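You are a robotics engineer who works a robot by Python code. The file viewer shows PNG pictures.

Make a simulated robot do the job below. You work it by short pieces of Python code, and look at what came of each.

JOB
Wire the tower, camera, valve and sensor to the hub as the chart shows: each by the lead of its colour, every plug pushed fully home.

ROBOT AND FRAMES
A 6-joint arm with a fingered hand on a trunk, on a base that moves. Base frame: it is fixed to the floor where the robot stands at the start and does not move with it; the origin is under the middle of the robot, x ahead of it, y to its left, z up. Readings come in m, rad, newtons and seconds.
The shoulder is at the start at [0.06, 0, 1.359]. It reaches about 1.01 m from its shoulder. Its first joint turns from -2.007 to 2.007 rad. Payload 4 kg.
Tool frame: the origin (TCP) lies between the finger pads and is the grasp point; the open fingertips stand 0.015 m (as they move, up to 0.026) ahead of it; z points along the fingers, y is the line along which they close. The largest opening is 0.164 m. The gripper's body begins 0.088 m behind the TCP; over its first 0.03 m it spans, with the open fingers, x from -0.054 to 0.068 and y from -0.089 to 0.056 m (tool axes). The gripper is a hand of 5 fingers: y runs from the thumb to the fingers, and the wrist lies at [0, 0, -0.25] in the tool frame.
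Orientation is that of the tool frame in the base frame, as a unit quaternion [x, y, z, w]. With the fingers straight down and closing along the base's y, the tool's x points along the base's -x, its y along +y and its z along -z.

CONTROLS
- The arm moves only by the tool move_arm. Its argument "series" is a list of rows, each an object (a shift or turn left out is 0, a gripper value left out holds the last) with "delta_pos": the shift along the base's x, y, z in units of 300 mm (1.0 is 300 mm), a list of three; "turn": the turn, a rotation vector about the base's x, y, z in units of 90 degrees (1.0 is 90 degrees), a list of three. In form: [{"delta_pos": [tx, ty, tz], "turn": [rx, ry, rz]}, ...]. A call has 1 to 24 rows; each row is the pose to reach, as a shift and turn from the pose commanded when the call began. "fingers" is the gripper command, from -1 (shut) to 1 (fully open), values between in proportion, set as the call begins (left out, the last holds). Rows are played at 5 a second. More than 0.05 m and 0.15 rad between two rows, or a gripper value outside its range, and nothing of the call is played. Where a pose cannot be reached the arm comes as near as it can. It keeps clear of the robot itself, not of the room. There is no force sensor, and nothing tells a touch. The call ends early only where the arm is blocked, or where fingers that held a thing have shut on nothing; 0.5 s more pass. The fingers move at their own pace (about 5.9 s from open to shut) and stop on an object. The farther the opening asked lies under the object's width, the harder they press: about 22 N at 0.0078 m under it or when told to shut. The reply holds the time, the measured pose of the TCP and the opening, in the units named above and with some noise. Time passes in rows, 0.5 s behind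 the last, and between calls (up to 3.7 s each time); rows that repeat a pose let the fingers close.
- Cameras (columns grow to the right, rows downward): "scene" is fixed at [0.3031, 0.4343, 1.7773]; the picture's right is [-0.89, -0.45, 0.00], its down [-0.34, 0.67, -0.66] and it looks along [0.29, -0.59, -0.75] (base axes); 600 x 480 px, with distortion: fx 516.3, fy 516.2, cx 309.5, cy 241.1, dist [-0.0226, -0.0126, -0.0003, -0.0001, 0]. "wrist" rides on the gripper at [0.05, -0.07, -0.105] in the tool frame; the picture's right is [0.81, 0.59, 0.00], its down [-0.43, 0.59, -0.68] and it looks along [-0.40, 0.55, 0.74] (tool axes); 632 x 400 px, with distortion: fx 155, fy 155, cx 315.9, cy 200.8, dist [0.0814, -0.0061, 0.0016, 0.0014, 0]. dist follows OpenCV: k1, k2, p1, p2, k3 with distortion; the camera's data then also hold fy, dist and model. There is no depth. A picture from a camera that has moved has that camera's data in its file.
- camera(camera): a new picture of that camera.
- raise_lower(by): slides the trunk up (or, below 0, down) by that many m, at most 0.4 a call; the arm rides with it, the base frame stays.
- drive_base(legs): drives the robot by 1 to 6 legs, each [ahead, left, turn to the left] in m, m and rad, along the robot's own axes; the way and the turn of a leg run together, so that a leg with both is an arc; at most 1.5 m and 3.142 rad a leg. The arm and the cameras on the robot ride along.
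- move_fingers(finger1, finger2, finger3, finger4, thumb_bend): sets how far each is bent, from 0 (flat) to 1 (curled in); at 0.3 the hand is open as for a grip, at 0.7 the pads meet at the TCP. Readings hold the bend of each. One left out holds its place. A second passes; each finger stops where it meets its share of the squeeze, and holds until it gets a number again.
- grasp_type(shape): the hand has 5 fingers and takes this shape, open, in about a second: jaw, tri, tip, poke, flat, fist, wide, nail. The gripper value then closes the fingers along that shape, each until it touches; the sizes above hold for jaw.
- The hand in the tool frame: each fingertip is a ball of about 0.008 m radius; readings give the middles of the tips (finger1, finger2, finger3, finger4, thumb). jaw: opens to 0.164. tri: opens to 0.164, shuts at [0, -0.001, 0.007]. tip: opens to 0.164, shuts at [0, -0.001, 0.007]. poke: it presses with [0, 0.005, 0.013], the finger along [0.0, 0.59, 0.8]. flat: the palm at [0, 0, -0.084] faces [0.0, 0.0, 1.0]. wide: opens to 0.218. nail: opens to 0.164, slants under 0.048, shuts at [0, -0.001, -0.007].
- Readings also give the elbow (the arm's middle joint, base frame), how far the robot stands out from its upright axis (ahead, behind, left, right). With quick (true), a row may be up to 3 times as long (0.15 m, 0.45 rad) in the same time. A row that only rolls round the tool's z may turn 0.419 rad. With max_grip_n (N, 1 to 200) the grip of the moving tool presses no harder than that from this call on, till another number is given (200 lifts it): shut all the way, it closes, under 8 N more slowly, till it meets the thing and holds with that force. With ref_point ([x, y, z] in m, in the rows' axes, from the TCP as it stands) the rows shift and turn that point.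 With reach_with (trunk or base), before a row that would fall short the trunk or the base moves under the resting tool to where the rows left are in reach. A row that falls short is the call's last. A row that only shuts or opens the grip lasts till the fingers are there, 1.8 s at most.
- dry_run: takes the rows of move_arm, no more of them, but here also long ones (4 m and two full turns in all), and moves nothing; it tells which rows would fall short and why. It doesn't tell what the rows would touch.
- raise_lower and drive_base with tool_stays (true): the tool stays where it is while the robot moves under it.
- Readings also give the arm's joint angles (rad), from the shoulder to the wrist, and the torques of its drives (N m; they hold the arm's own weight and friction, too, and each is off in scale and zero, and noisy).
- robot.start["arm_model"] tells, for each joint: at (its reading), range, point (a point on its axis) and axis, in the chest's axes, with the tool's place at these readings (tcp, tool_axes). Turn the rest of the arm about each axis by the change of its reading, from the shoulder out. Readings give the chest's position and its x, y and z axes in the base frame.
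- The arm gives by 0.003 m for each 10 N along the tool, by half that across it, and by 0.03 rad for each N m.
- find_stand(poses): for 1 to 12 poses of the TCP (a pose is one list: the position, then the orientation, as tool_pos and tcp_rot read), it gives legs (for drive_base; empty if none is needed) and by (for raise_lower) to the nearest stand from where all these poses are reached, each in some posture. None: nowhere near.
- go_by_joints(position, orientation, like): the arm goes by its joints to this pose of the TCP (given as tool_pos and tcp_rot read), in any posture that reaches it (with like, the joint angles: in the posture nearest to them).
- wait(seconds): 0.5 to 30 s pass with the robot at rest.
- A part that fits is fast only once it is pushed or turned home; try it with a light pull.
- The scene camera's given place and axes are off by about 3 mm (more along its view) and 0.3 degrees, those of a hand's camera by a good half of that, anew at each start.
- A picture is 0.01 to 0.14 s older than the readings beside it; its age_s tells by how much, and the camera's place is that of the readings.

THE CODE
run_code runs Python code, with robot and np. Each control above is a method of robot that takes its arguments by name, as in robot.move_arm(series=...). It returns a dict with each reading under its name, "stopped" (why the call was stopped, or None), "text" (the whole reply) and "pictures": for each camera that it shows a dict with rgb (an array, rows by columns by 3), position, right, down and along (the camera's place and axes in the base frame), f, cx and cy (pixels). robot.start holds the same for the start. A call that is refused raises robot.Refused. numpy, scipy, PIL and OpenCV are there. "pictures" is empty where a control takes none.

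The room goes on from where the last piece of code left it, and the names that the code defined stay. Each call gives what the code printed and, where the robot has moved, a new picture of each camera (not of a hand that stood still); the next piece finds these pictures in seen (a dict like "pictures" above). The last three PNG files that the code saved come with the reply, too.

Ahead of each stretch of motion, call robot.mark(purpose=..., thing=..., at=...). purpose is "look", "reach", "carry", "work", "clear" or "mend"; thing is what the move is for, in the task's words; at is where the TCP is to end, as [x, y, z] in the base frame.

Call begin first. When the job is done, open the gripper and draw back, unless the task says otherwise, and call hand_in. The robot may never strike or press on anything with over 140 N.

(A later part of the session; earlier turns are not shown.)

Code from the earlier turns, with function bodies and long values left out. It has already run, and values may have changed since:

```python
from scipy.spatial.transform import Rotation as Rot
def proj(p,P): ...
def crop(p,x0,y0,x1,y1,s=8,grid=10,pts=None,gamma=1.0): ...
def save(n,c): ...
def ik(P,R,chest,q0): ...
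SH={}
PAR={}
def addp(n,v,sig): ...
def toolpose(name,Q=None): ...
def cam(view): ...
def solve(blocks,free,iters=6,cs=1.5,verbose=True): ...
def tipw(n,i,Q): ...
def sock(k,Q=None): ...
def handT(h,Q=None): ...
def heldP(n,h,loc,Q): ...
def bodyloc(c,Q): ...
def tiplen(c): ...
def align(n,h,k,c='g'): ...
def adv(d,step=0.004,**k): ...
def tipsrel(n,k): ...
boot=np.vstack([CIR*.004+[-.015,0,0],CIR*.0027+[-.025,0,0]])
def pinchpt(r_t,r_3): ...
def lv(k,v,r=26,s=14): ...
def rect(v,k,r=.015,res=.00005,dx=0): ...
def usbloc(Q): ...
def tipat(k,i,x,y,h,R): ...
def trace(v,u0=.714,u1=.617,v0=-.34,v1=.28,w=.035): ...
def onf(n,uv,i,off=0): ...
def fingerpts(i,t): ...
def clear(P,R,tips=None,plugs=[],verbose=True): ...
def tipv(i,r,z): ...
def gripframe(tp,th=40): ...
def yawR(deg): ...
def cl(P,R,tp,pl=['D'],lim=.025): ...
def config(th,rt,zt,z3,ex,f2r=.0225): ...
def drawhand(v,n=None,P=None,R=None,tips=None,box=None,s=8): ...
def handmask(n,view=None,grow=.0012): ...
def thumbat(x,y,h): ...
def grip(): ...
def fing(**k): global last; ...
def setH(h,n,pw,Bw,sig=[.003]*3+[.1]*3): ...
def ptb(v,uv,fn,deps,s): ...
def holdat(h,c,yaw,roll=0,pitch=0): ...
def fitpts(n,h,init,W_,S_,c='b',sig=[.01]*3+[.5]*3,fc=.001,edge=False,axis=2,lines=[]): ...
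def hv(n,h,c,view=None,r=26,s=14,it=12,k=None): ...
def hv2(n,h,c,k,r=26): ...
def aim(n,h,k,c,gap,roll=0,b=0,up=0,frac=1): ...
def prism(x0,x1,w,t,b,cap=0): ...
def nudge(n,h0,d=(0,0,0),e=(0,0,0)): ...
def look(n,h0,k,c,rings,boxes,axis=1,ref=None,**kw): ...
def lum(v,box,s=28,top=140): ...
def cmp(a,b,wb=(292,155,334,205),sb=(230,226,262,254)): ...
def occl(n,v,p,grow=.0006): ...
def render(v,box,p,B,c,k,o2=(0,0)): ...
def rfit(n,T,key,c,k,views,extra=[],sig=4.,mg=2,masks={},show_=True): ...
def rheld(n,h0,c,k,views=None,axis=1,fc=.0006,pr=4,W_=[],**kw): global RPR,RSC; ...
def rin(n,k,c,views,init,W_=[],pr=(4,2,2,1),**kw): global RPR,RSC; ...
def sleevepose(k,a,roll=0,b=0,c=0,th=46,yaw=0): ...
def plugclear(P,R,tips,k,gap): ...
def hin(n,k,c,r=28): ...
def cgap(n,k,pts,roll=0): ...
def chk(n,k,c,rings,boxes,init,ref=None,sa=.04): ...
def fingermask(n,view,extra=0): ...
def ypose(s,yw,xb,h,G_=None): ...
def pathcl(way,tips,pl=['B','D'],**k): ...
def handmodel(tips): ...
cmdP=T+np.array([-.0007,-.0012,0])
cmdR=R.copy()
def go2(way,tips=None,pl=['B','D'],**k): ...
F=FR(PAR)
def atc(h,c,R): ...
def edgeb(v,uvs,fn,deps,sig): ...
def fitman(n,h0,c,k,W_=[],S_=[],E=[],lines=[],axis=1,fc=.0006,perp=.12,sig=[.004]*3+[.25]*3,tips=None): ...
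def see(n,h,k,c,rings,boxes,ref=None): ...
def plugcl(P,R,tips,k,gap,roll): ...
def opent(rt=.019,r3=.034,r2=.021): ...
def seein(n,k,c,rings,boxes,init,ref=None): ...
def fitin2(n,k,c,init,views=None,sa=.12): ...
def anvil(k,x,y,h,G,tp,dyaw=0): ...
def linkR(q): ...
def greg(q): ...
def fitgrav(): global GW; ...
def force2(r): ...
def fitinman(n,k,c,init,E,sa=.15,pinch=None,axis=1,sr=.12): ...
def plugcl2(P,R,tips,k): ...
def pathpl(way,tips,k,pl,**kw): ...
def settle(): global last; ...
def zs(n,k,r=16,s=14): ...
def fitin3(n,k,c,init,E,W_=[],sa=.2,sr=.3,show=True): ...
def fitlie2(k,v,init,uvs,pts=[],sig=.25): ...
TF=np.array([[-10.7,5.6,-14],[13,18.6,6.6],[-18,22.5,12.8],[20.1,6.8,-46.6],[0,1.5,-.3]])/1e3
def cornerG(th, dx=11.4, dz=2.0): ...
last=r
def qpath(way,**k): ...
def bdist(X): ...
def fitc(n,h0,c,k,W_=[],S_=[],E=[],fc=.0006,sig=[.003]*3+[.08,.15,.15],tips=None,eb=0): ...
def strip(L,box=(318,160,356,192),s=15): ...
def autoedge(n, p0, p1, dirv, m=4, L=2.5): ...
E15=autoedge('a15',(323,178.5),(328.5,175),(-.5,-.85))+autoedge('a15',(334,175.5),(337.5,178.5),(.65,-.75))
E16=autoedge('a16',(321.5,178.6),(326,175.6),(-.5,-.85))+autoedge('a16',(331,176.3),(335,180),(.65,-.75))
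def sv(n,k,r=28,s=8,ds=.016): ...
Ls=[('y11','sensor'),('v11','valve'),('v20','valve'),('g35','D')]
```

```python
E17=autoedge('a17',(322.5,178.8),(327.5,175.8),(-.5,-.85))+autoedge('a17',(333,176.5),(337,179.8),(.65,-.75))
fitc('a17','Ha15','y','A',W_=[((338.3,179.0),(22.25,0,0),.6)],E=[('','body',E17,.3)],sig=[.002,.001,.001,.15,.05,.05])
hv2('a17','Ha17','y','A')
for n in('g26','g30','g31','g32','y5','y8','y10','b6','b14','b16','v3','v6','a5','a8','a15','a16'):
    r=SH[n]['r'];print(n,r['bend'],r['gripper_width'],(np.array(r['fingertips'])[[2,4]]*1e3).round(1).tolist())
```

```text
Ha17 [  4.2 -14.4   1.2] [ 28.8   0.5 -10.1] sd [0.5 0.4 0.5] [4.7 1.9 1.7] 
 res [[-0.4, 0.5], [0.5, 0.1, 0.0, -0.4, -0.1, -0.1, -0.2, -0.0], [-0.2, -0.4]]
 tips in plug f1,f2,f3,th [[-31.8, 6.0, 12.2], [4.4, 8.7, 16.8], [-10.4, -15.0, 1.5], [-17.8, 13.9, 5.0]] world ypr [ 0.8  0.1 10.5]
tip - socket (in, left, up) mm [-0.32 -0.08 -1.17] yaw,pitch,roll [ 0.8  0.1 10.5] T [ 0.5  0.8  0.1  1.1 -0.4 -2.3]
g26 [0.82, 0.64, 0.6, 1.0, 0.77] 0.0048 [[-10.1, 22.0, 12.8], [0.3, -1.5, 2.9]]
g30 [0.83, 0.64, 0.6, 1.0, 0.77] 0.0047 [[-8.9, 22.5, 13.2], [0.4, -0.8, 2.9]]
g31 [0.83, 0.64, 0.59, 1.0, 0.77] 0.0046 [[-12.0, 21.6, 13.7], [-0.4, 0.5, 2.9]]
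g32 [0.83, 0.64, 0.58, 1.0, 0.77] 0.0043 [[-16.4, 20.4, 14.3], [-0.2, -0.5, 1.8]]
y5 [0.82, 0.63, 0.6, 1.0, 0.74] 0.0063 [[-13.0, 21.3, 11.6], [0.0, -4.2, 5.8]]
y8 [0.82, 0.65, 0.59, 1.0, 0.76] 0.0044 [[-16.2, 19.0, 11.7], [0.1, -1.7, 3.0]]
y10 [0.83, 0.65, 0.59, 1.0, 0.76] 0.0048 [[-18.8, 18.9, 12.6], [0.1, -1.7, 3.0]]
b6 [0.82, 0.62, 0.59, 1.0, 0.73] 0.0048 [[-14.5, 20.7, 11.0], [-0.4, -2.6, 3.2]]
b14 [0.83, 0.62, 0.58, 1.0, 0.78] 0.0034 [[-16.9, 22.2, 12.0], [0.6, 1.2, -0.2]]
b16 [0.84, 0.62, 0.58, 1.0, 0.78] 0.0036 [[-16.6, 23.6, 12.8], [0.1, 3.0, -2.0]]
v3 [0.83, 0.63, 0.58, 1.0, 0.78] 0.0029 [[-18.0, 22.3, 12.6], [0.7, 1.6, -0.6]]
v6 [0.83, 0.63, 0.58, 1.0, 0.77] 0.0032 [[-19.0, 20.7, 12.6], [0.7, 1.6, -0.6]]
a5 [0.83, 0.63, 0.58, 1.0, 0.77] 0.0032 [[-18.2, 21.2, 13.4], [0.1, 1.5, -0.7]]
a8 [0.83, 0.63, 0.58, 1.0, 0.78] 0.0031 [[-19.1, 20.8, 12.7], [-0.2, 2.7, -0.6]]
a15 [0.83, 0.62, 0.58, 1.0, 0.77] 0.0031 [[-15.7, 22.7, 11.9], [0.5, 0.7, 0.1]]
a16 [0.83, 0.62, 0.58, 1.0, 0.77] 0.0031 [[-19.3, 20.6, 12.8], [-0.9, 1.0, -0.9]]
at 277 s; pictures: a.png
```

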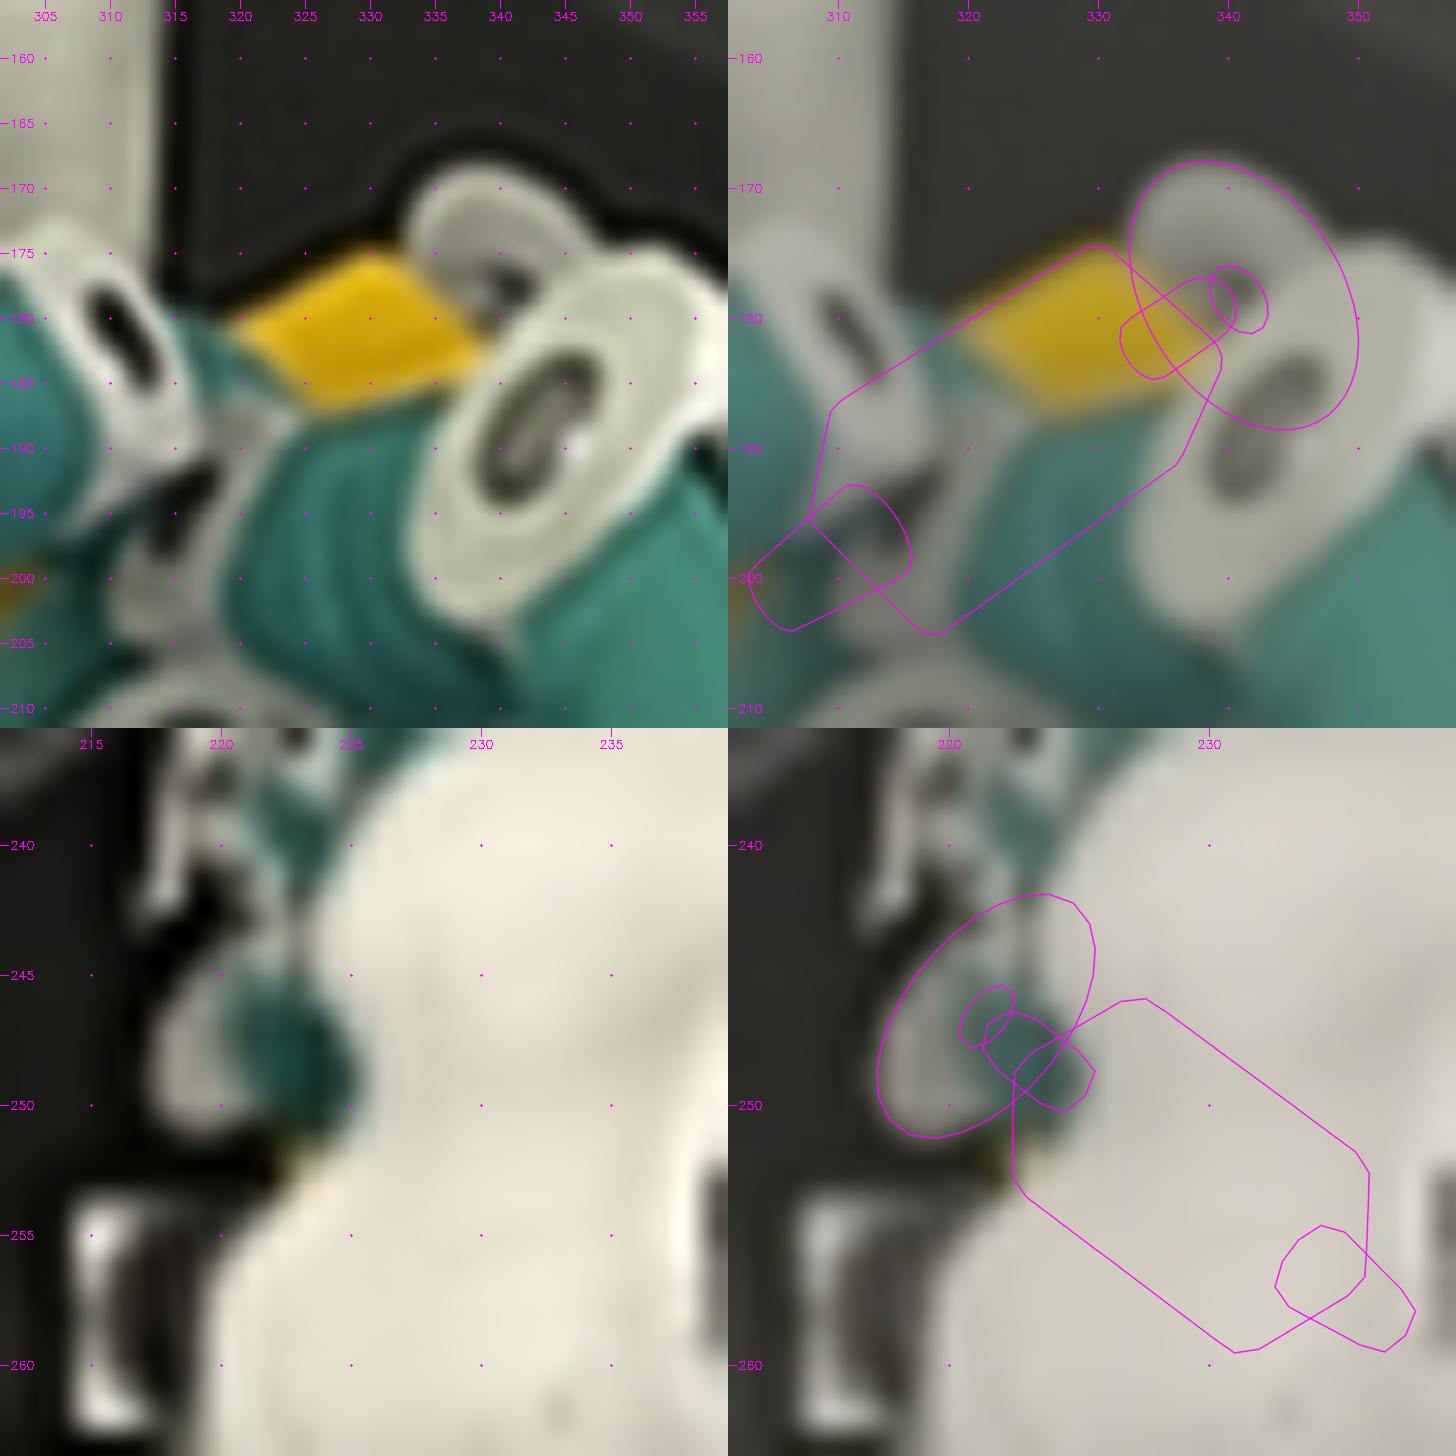

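```python
go2([(cmdP+F@[.0006,0,.0009],cmdR),(cmdP+F@[.0028,0,.0007],cmdR)],step=.0015);grip()
see('a18','Ha17','A','y',['A'],['hub','camera'],'a15')
fing(finger3=.78)
see('a19','Ha17','A','y',['A'],['hub','camera'],'a15');print(force2(last));tipsrel('a19','A');strip(['a16','a18','a19'],(300,160,350,205),s=12)
print(SH['a19']['reps'][-1]['text'])
```

```text
3 rows min [ 0.16  0.02  0.    1.74 -0.31  0.64  1.23] max [ 0.16  0.03  0.    1.75 -0.3   0.64  1.24] maxstep 0.01 err 0.0
 rows 3 err mm uvz [ 0.2 -1.   0.3] mrad [-3.8  3.4 -6. ]
bend [0.83, 0.62, 0.58, 1.0, 0.77] f3 [-18.1  21.3  12.7] r28.0 th [ 0.3  0.5 -1.3] d31.1
force [2.3 0.4 0.2]
tip - socket (in, left, up) mm [1.9  0.02 0.1 ] yaw,pitch,roll [ 0.8  0.  10.6] T [-0.1 -0.1  0.6  0.5 -0.4 -3. ]
t 279.3 None bend [0.83, 0.62, 0.58, 1.0, 0.77] f3 [-18.1  21.3  12.7] r28.0 th [ 0.   1.7 -1.1] d30.0
force [0.5 0.3 0.8]
tip - socket (in, left, up) mm [2.16 0.24 0.  ] yaw,pitch,roll [ 0.8  0.  10.6] T [-0.5 -0.7  0.   0.8 -0.2 -3.1]
[ 1.7  0.5 -0.3]
a19 tips rel. socket f1,f2,f3,th [[-55.6, 4.4, 12.6], [-18.5, 5.4, 18.1], [-34.3, -15.2, -1.5], [-40.6, 12.6, 7.9]] mid [-37.5  -1.3   3.2]
taken
at 279 s; pictures: scene, wrist, b.png, a.png
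```

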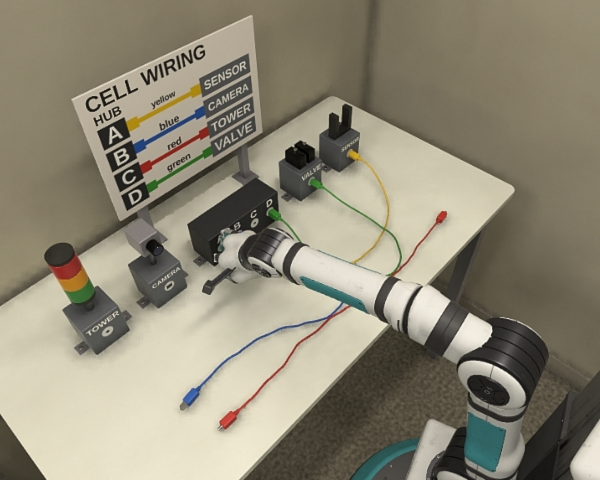

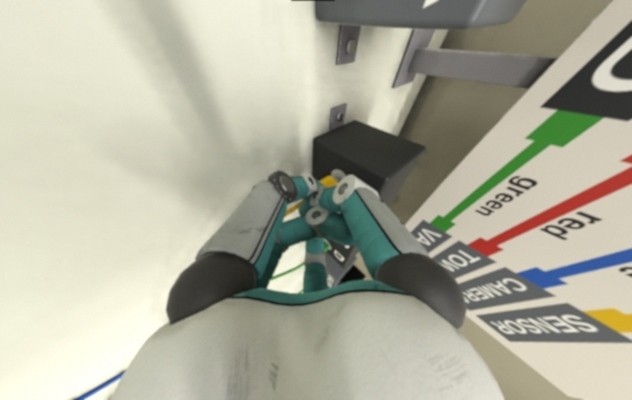

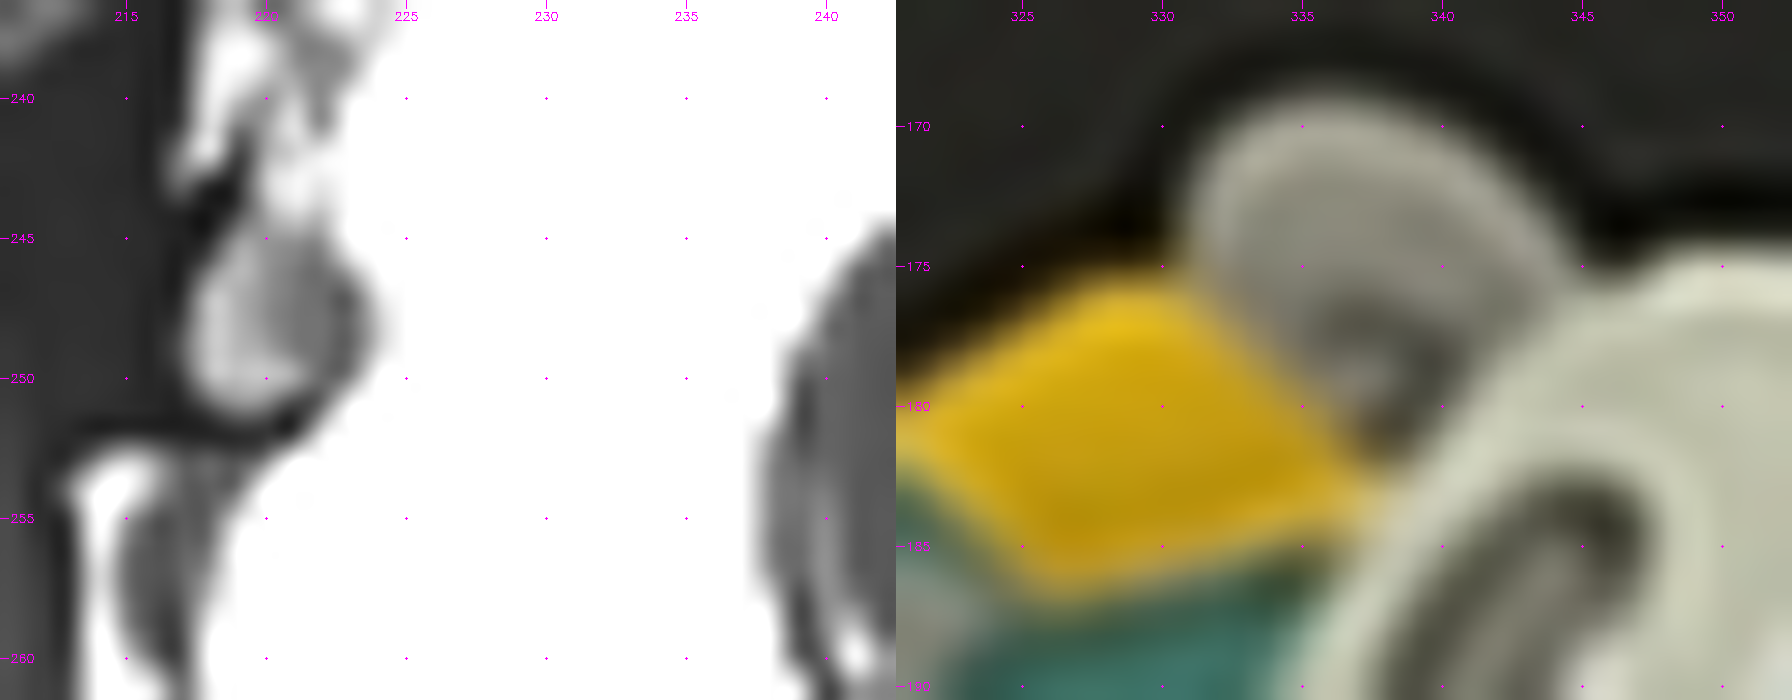

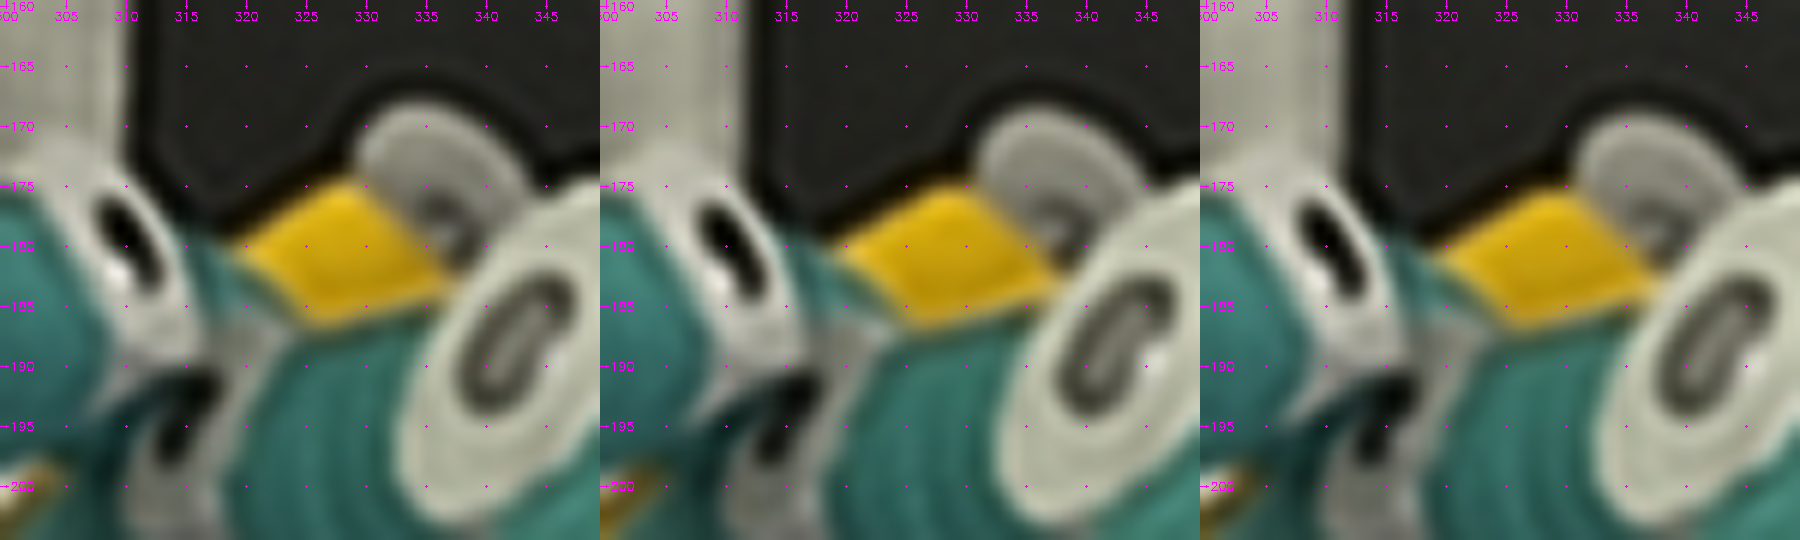

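```python
E19=autoedge('a19',(321.7,178.9),(326.3,176.3),(-.5,-.85))+autoedge('a19',(332,176.8),(335.7,180.4),(.65,-.75))
def fitcs(n,h0,c,k,E,W_=[],sig=[.003,.002,.002,.15,.1,.1],rad=.0075,extra=[]):
    # held plug whose pin is on the socket's axis
    h='H'+n;addp(h,np.array(PAR[h0] if isinstance(h0,str) else h0).copy(),sig);tp=np.array(SH[n]['r']['fingertips'])
    B0=[ptb(n,uv,lambda Q,x=x:heldP(n,h,np.array(x)/1e3,Q),[h],s) for uv,x,s in W_]
    for v,part,uvs,s in E: B0.append(edgeb(n+v,uvs,lambda Q,loc={'body':bodyloc(c,PAR),'boot':boot}[part]:heldP(n,h,loc,Q),[h],s))
    def fcn(Q):
        a,B=handT(h,Q);return np.r_[(bdist((tp[[2,4]+extra]-a)@B)-rad)/.0006,((heldP(n,h,np.array([.0222,0,0]),Q)-sock(k))@F)[1:]/.0003]
    B0.append((fcn,[h]));sd=solve(B0,[h],10,cs=3.,verbose=False)[h];a,B=handT(h)
    print('sd',(sd[:3]*1e3).round(1),np.degrees(sd[3:]).round(1),'res',[b[0](PAR).round(1).tolist() for b in B0],'\n tips in plug f1,f2,f3,th',((tp[[0,1,2,4]]-a)@B*1e3).round(1).tolist());return align(n,h,k,c)
fitcs('a19','Ha17','y','A',[('','body',E19,.3)])
tp=np.array(last['fingertips']);tp[0]=TF[0];T,R=toolpose('a19');a_,B_=handT('Ha19');pw=T+R@a_;Bw=R@B_;mid=(tp[2]+tp[4])/2
for tilt,dx,dz in((0,0,0),(10,8,-1),(13,8,-1),(13,14,-1),(16,8,-1)):
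    R2=Rot.from_rotvec(-Bw[:,1]*np.radians(tilt)).as_matrix()@R;T2=T+R@mid+Bw@[dx/1e3,0,dz/1e3]-R2@mid
    print(tilt,dx,((T2+tp[[0,1,2,4]]@R2.T-pw)@Bw*1e3).round(1).tolist(),cl(T2,R2,tp,['B']),ik(T2,R2,np.array(last['chest position']),last['joint angles'])[0].round(2))
```

```text
sd [0.3 0.4 0.4] [4.6 1.3 1.1] res [[0.2, -0.1, 0.1, 0.0, -0.2, -0.2, -0.1, 0.3], [-0.6, -0.7, 0.1, -0.2]] 
 tips in plug f1,f2,f3,th [[-30.9, 7.5, 13.0], [6.3, 8.8, 17.3], [-10.3, -14.7, 2.1], [-16.0, 14.5, 6.5]]
tip - socket (in, left, up) mm [0.79 0.05 0.03] yaw,pitch,roll [ 0.7 -1.6 10.3] T [-0.5 -0.7  0.   0.8 -0.2 -3.1]
0 0 [[-29.8, 7.5, 14.1], [6.3, 8.8, 17.3], [-10.3, -14.7, 2.1], [-16.0, 14.5, 6.5]] {'hub': (8.9, 'f2'), 'plugB': (9.6, 'f3')} [ 0.16  0.04  0.    1.73 -0.31  0.65  1.24]
10 8 [[-23.2, 7.5, 10.0], [11.7, 8.8, 19.5], [-2.0, -14.7, 1.6], [-8.3, 14.5, 5.0]] {'hub': (5.6, 'f2'), 'plugB': (7.9, 'f3')} [ 0.14 -0.    0.    1.85 -0.59  0.43  1.55]
13 8 [[-23.6, 7.5, 9.1], [10.9, 8.8, 20.4], [-1.9, -14.7, 1.8], [-8.4, 14.5, 4.8]] {'hub': (6.5, 'f2'), 'plugB': (8.0, 'f3')} [ 0.14 -0.01  0.    1.89 -0.73  0.38  1.71]
13 14 [[-17.6, 7.5, 9.1], [16.9, 8.8, 20.4], [4.1, -14.7, 1.8], [-2.4, 14.5, 4.8]] {'hub': (0.5, 'f2'), 'plugB': (7.9, 'f3')} [ 0.14  0.    0.    1.88 -0.72  0.38  1.7 ]
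16 8 [[-23.8, 7.5, 8.1], [9.9, 8.8, 21.2], [-1.8, -14.7, 2.0], [-8.5, 14.5, 4.6]] {'hub': (7.4, 'f2'), 'plugB': (8.0, 'f3')} [ 0.13 -0.02  0.    1.93 -0.92  0.34  1.91]
at 279 s; pictures: none, as the robot has not moved
```

```python
def tiltway(n,h,tilt,d,m=3):
    tp=np.array(SH[n]['r']['fingertips']);T,R=toolpose(n);a_,B_=handT(h);Bw=R@B_;mid=(tp[2]+tp[4])/2;w=[]
    for f in np.linspace(0,1,m+1)[1:]:
        Q=Rot.from_rotvec(-Bw[:,1]*np.radians(tilt*f)).as_matrix();w.append((cmdP+R@mid-Q@R@mid+F@np.array(d)*f/1e3,Q@cmdR))
    return w
go2(tiltway('a19','Ha19',14,[9.5,0,0]),step=.002,rstep=.035);grip()
see('a20','Ha19','A','y',['A'],['hub','camera']);print(force2(last));tipsrel('a20','A');strip(['a19','a20'],(290,155,355,215),s=14)
```

```text
7 rows min [ 0.14 -0.02  0.    1.74 -0.79  0.36  1.24] max [ 0.16  0.03  0.    1.91 -0.31  0.64  1.76] maxstep 0.12 err 0.0
 rows 7 err mm uvz [-1.5 -1.4  0.8] mrad [ 0.2  1.6 -8.2]
bend [0.84, 0.62, 0.58, 1.0, 0.78] f3 [-20.1  20.3  13.2] r28.6 th [-0.4  2.7 -1.9] d30.4
tip - socket (in, left, up) mm [ 7.74 -1.74  9.72] yaw,pitch,roll [ -1.8 -15.5  10.8] T [-0.3  0.4  0.5  0.6 -0.2 -2.3]
[ 5.1  1.9 -0. ]
a20 tips rel. socket f1,f2,f3,th [[-50.5, 4.3, 9.5], [-15.1, 4.4, 22.8], [-27.4, -16.0, -2.5], [-34.4, 11.6, 8.3]] mid [-30.9  -2.2   2.9]
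at 281 s; pictures: scene, wrist, b.png, a.png
```

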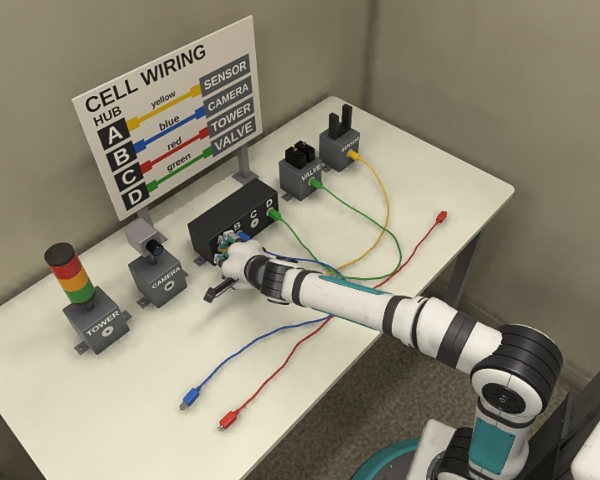

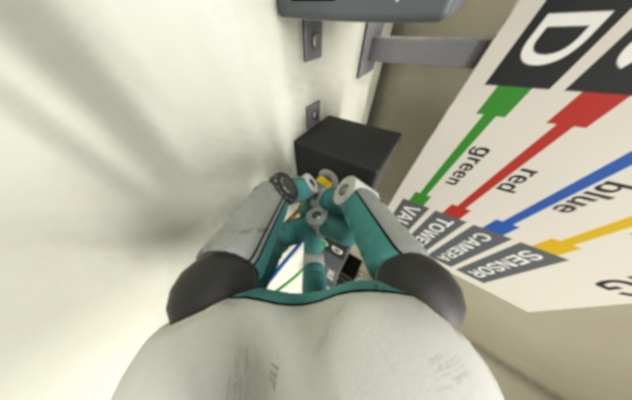

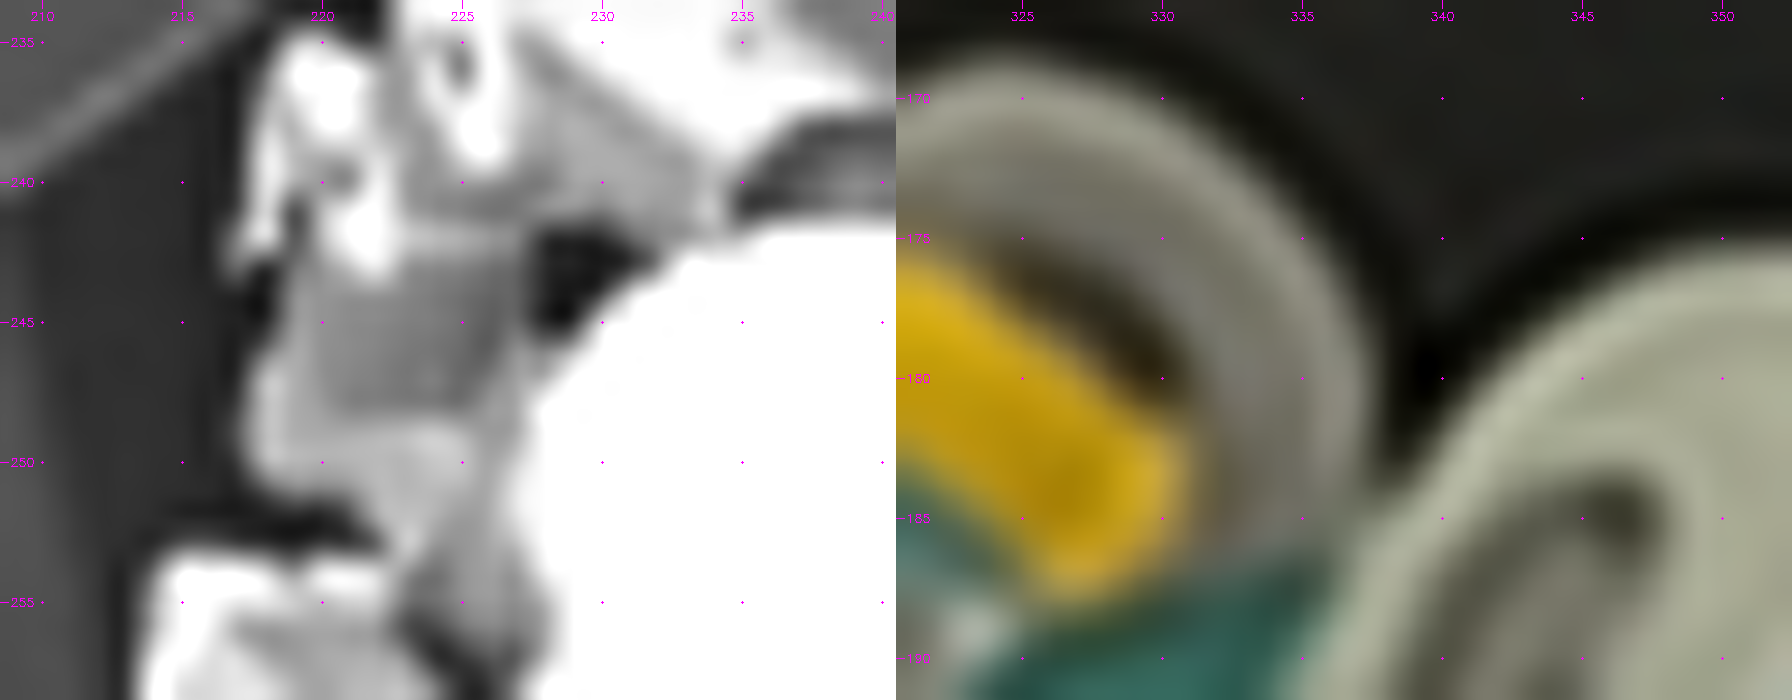

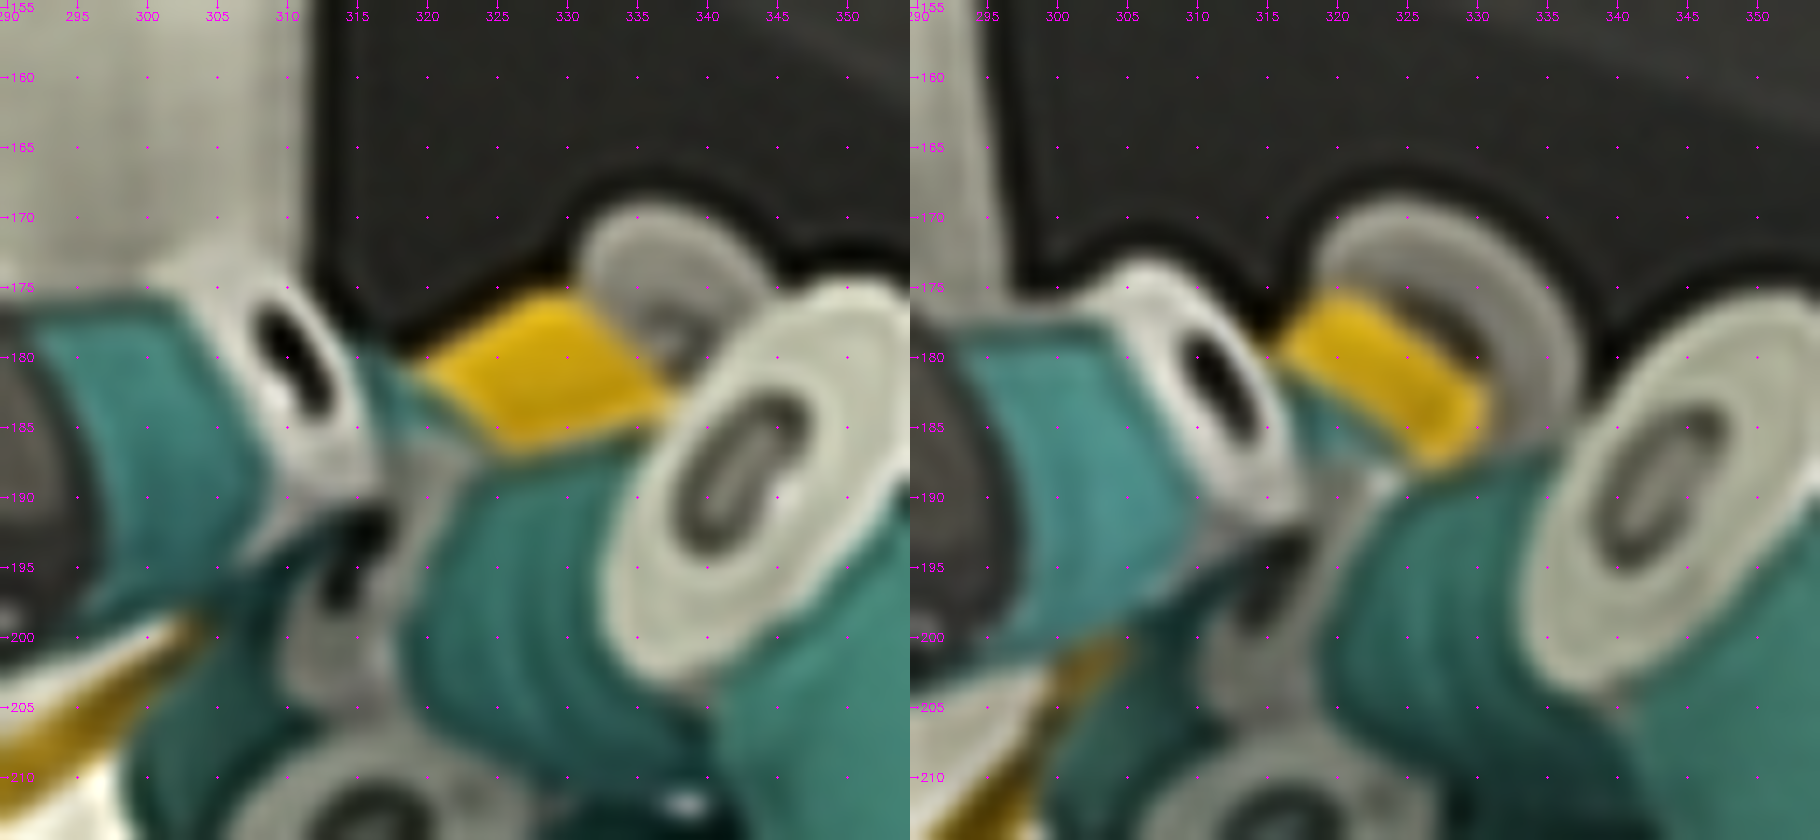

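```python
E20=autoedge('a20',(317,177.8),(318.7,176.2),(-.65,-.75),2)+autoedge('a20',(323,176.8),(328.3,180.6),(.6,-.8))+autoedge('a20',(330.6,184),(330,186),(1,.25),2)
setH('Hx','a20',pw,Bw);fitcs('a20','Hx','y','A',[('','body',E20,.3)]);hv2('a20','Ha20','y','A');print(np.array(last['fingertips'])*1e3)
```

```text
sd [0.3 0.4 0.4] [3.2 1.4 1.3] res [[0.7, -1.1, 0.0, 0.2, 0.0, -0.1, -0.5, 0.4], [-0.4, -0.5, -0.0, 0.2]] 
 tips in plug f1,f2,f3,th [[-28.2, 8.7, 9.7], [7.7, 10.6, 21.4], [-6.3, -14.9, 2.4], [-11.9, 14.8, 6.2]]
tip - socket (in, left, up) mm [3.28 0.09 0.17] yaw,pitch,roll [ 1.9 -2.4 14.3] T [-0.3  0.4  0.5  0.6 -0.2 -2.3]
[[-11.9   5.5 -15.1]
 [ 14.1  21.    7.5]
 [-20.1  20.3  13.2]
 [ 20.1   6.8 -46.6]
 [ -0.4   2.7  -1.9]]
at 281 s; pictures: a.png
```

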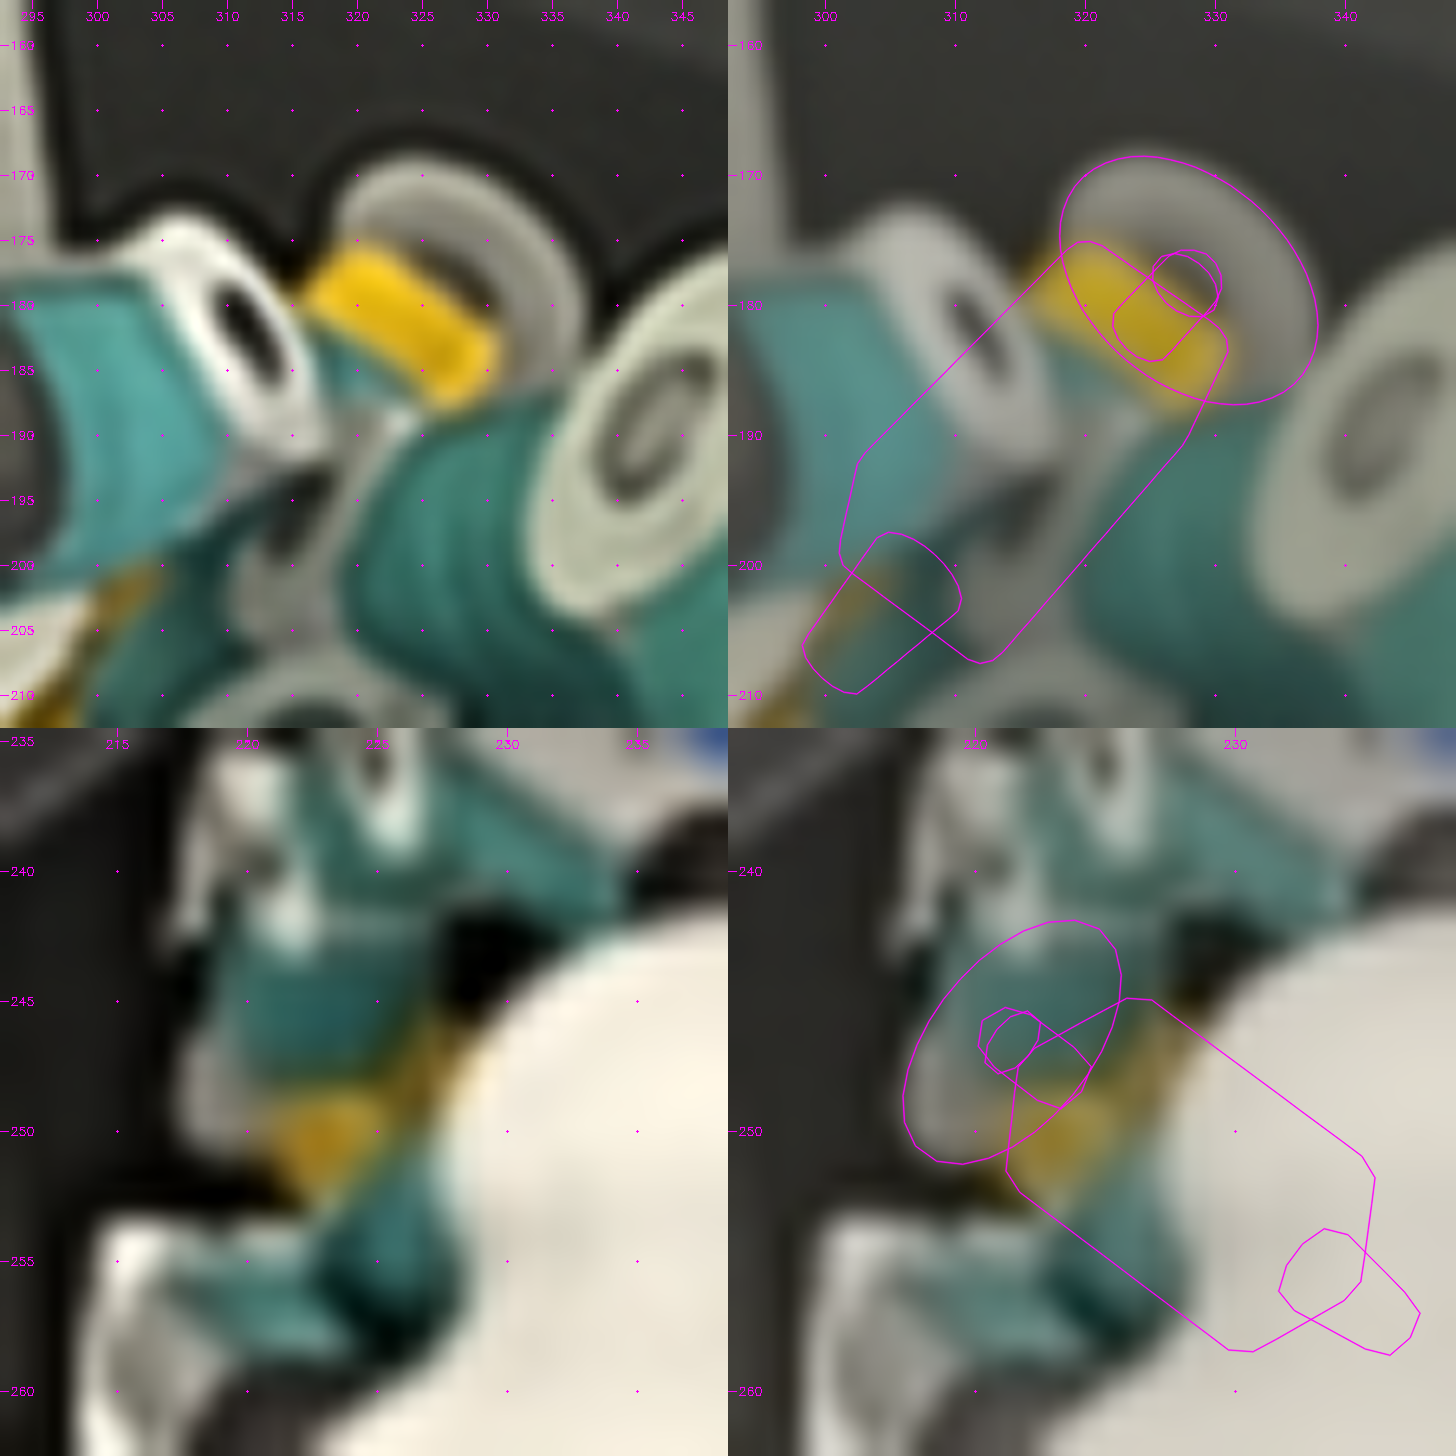

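```python
fing(finger2=.648)
go2(tiltway('a20','Ha20',4,[8,1.0,1.0]),step=.002,rstep=.035);grip()
see('a21','Ha20','A','y',['A'],['hub','camera']);print(force2(last));tipsrel('a21','A');strip(['a20','a21'],(290,155,355,215),s=14);print(np.array(last['fingertips'])[:2]*1e3)
```

```text
t 282.2 None bend [0.84, 0.64, 0.58, 1.0, 0.78] f3 [-19.7  18.9  13.3] r27.3 th [ 0.4  1.6 -0.9] d30.1
5 rows min [ 0.13 -0.02  0.    1.91 -1.06  0.32  1.77] max [ 0.14 -0.    0.    1.93 -0.79  0.36  2.06] maxstep 0.08 err 0.0
 rows 5 err mm uvz [-2.  -1.1  1. ] mrad [-1.9  2.2 -5.3]
bend [0.84, 0.64, 0.58, 1.0, 0.78] f3 [-19.6  19.5  13.1] r27.6 th [ 0.5  2.1 -1.8] d30.5
tip - socket (in, left, up) mm [ 1.076e+01 -1.000e-02  3.160e+00] yaw,pitch,roll [ 1.  -6.2 14. ] T [-0.6 -0.3 -0.1 -0.1  0.2 -1.2]
[ 5.8  2.1 -0.2]
a21 tips rel. socket f1,f2,f3,th [[-43.4, 5.1, 8.9], [-11.5, 8.4, 19.5], [-19.9, -14.6, -1.5], [-26.8, 13.1, 8.9]] mid [-23.4  -0.7   3.7]
[[-11.9   5.5 -15.1]
 [ 11.8  14.8   7.1]]
at 284 s; pictures: scene, wrist, b.png, a.png
```

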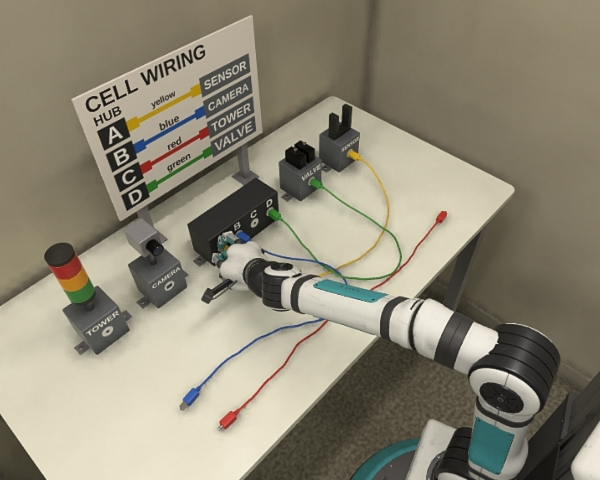

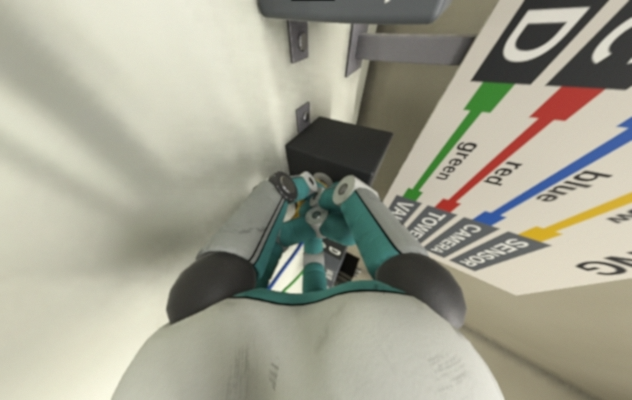

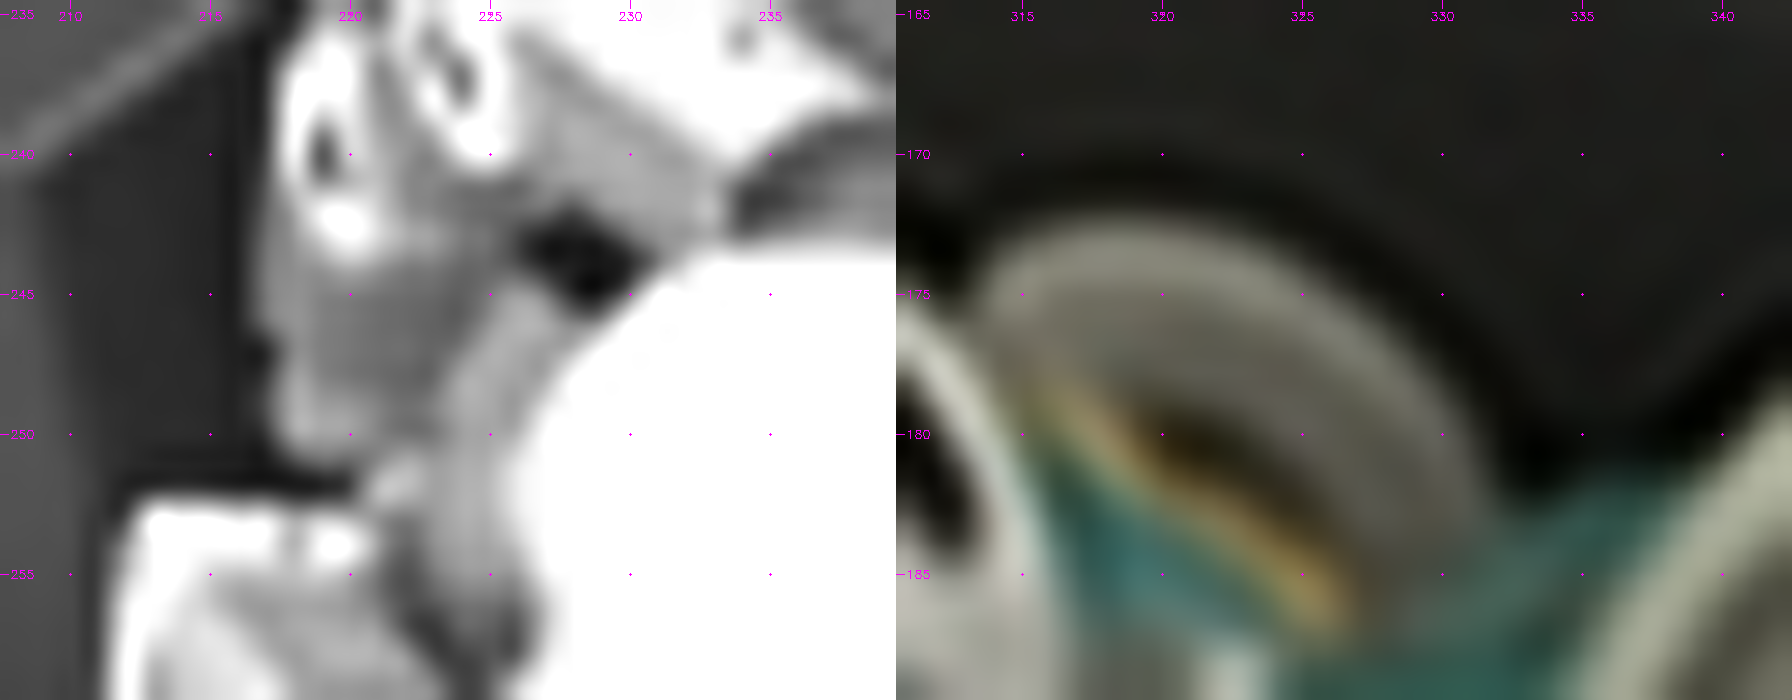

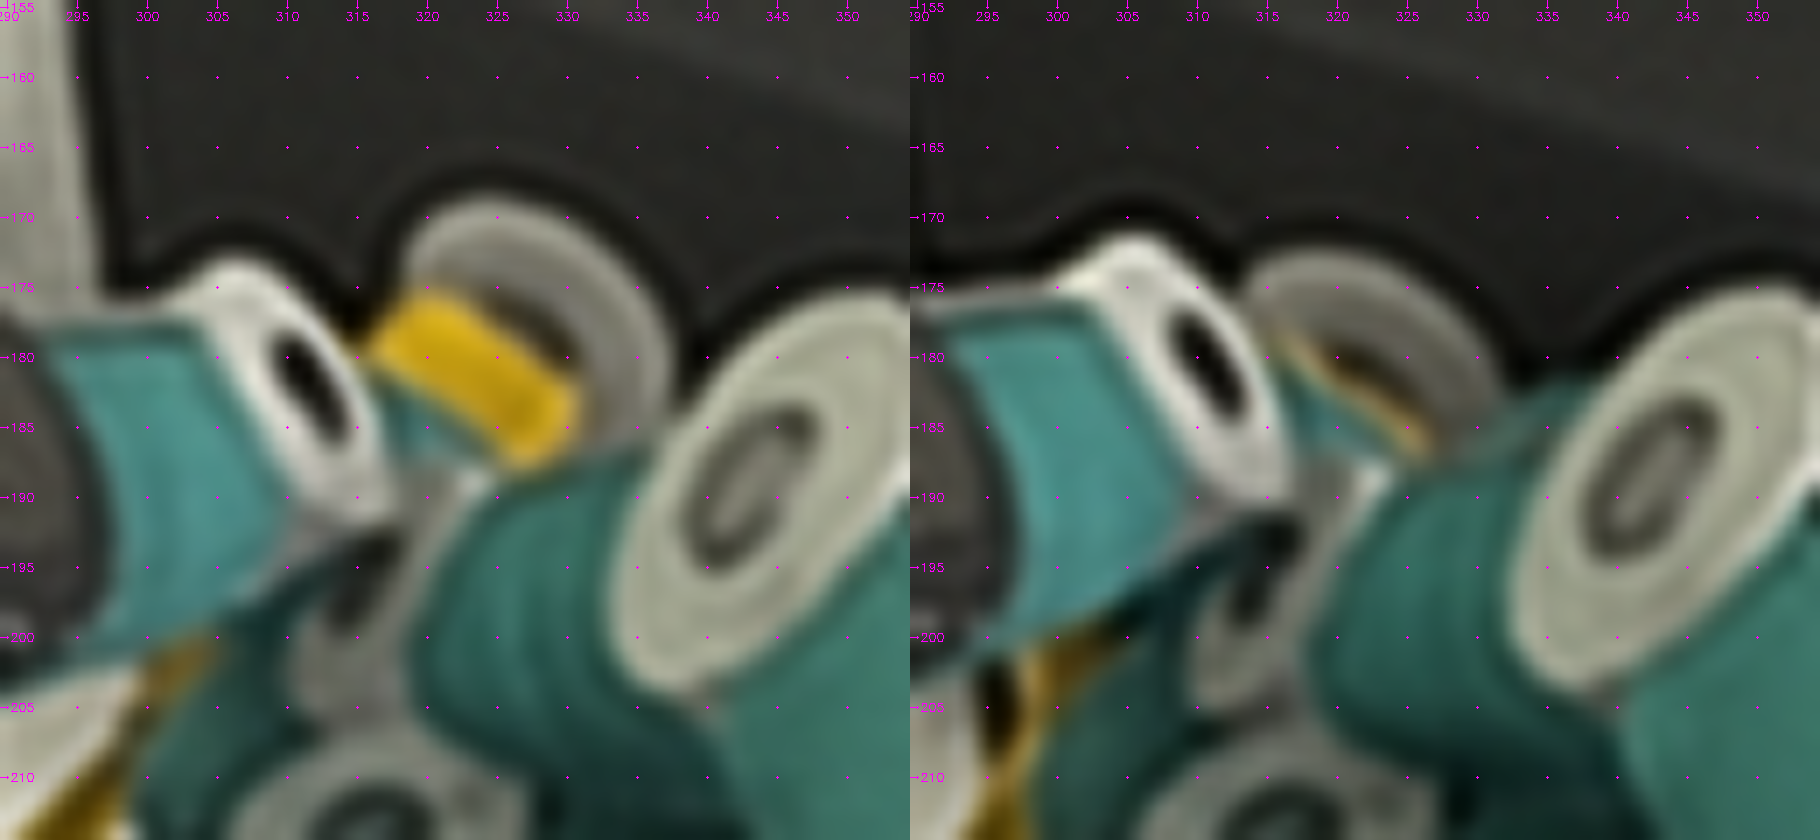

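```python
adv([.0062,.0003,0],step=.002,quiet=True);grip()
see('a22','Ha20','A','y',['A'],['hub','camera']);print(force2(last));tipsrel('a22','A');strip(['a21','a22'],(290,155,355,215),s=14);print(np.array(last['fingertips'])[:2]*1e3)
save('/tmp/b.png',np.hstack([crop(SH[n+'_s'],208,234,238,262,20,5) for n in('a20','a21','a22')]))
```

```text
rows 4 err mm uvz [-3.2 -0.7  1.3] mrad [-3.   3.1 -8.4]
bend [0.84, 0.65, 0.58, 1.0, 0.76] f3 [-20.1  19.   11.5] r27.7 th [ 0.6  1.8 -1.5] d29.9
tip - socket (in, left, up) mm [15.6   1.35  4.63] yaw,pitch,roll [ 0.8 -6.3 14.2] T [-0.5  0.4  1.1  0.7 -0.3 -3.2]
[11.4  2.6 -1. ]
a22 tips rel. socket f1,f2,f3,th [[-38.9, 7.6, 9.8], [-7.4, 9.0, 23.3], [-16.8, -12.8, -0.0], [-21.7, 14.9, 10.1]] mid [-19.2   1.    5.1]
[[-11.8   4.3 -15.3]
 [ 12.5  16.6   5.5]]
at 285 s; pictures: scene, wrist, a.png, b.png
```

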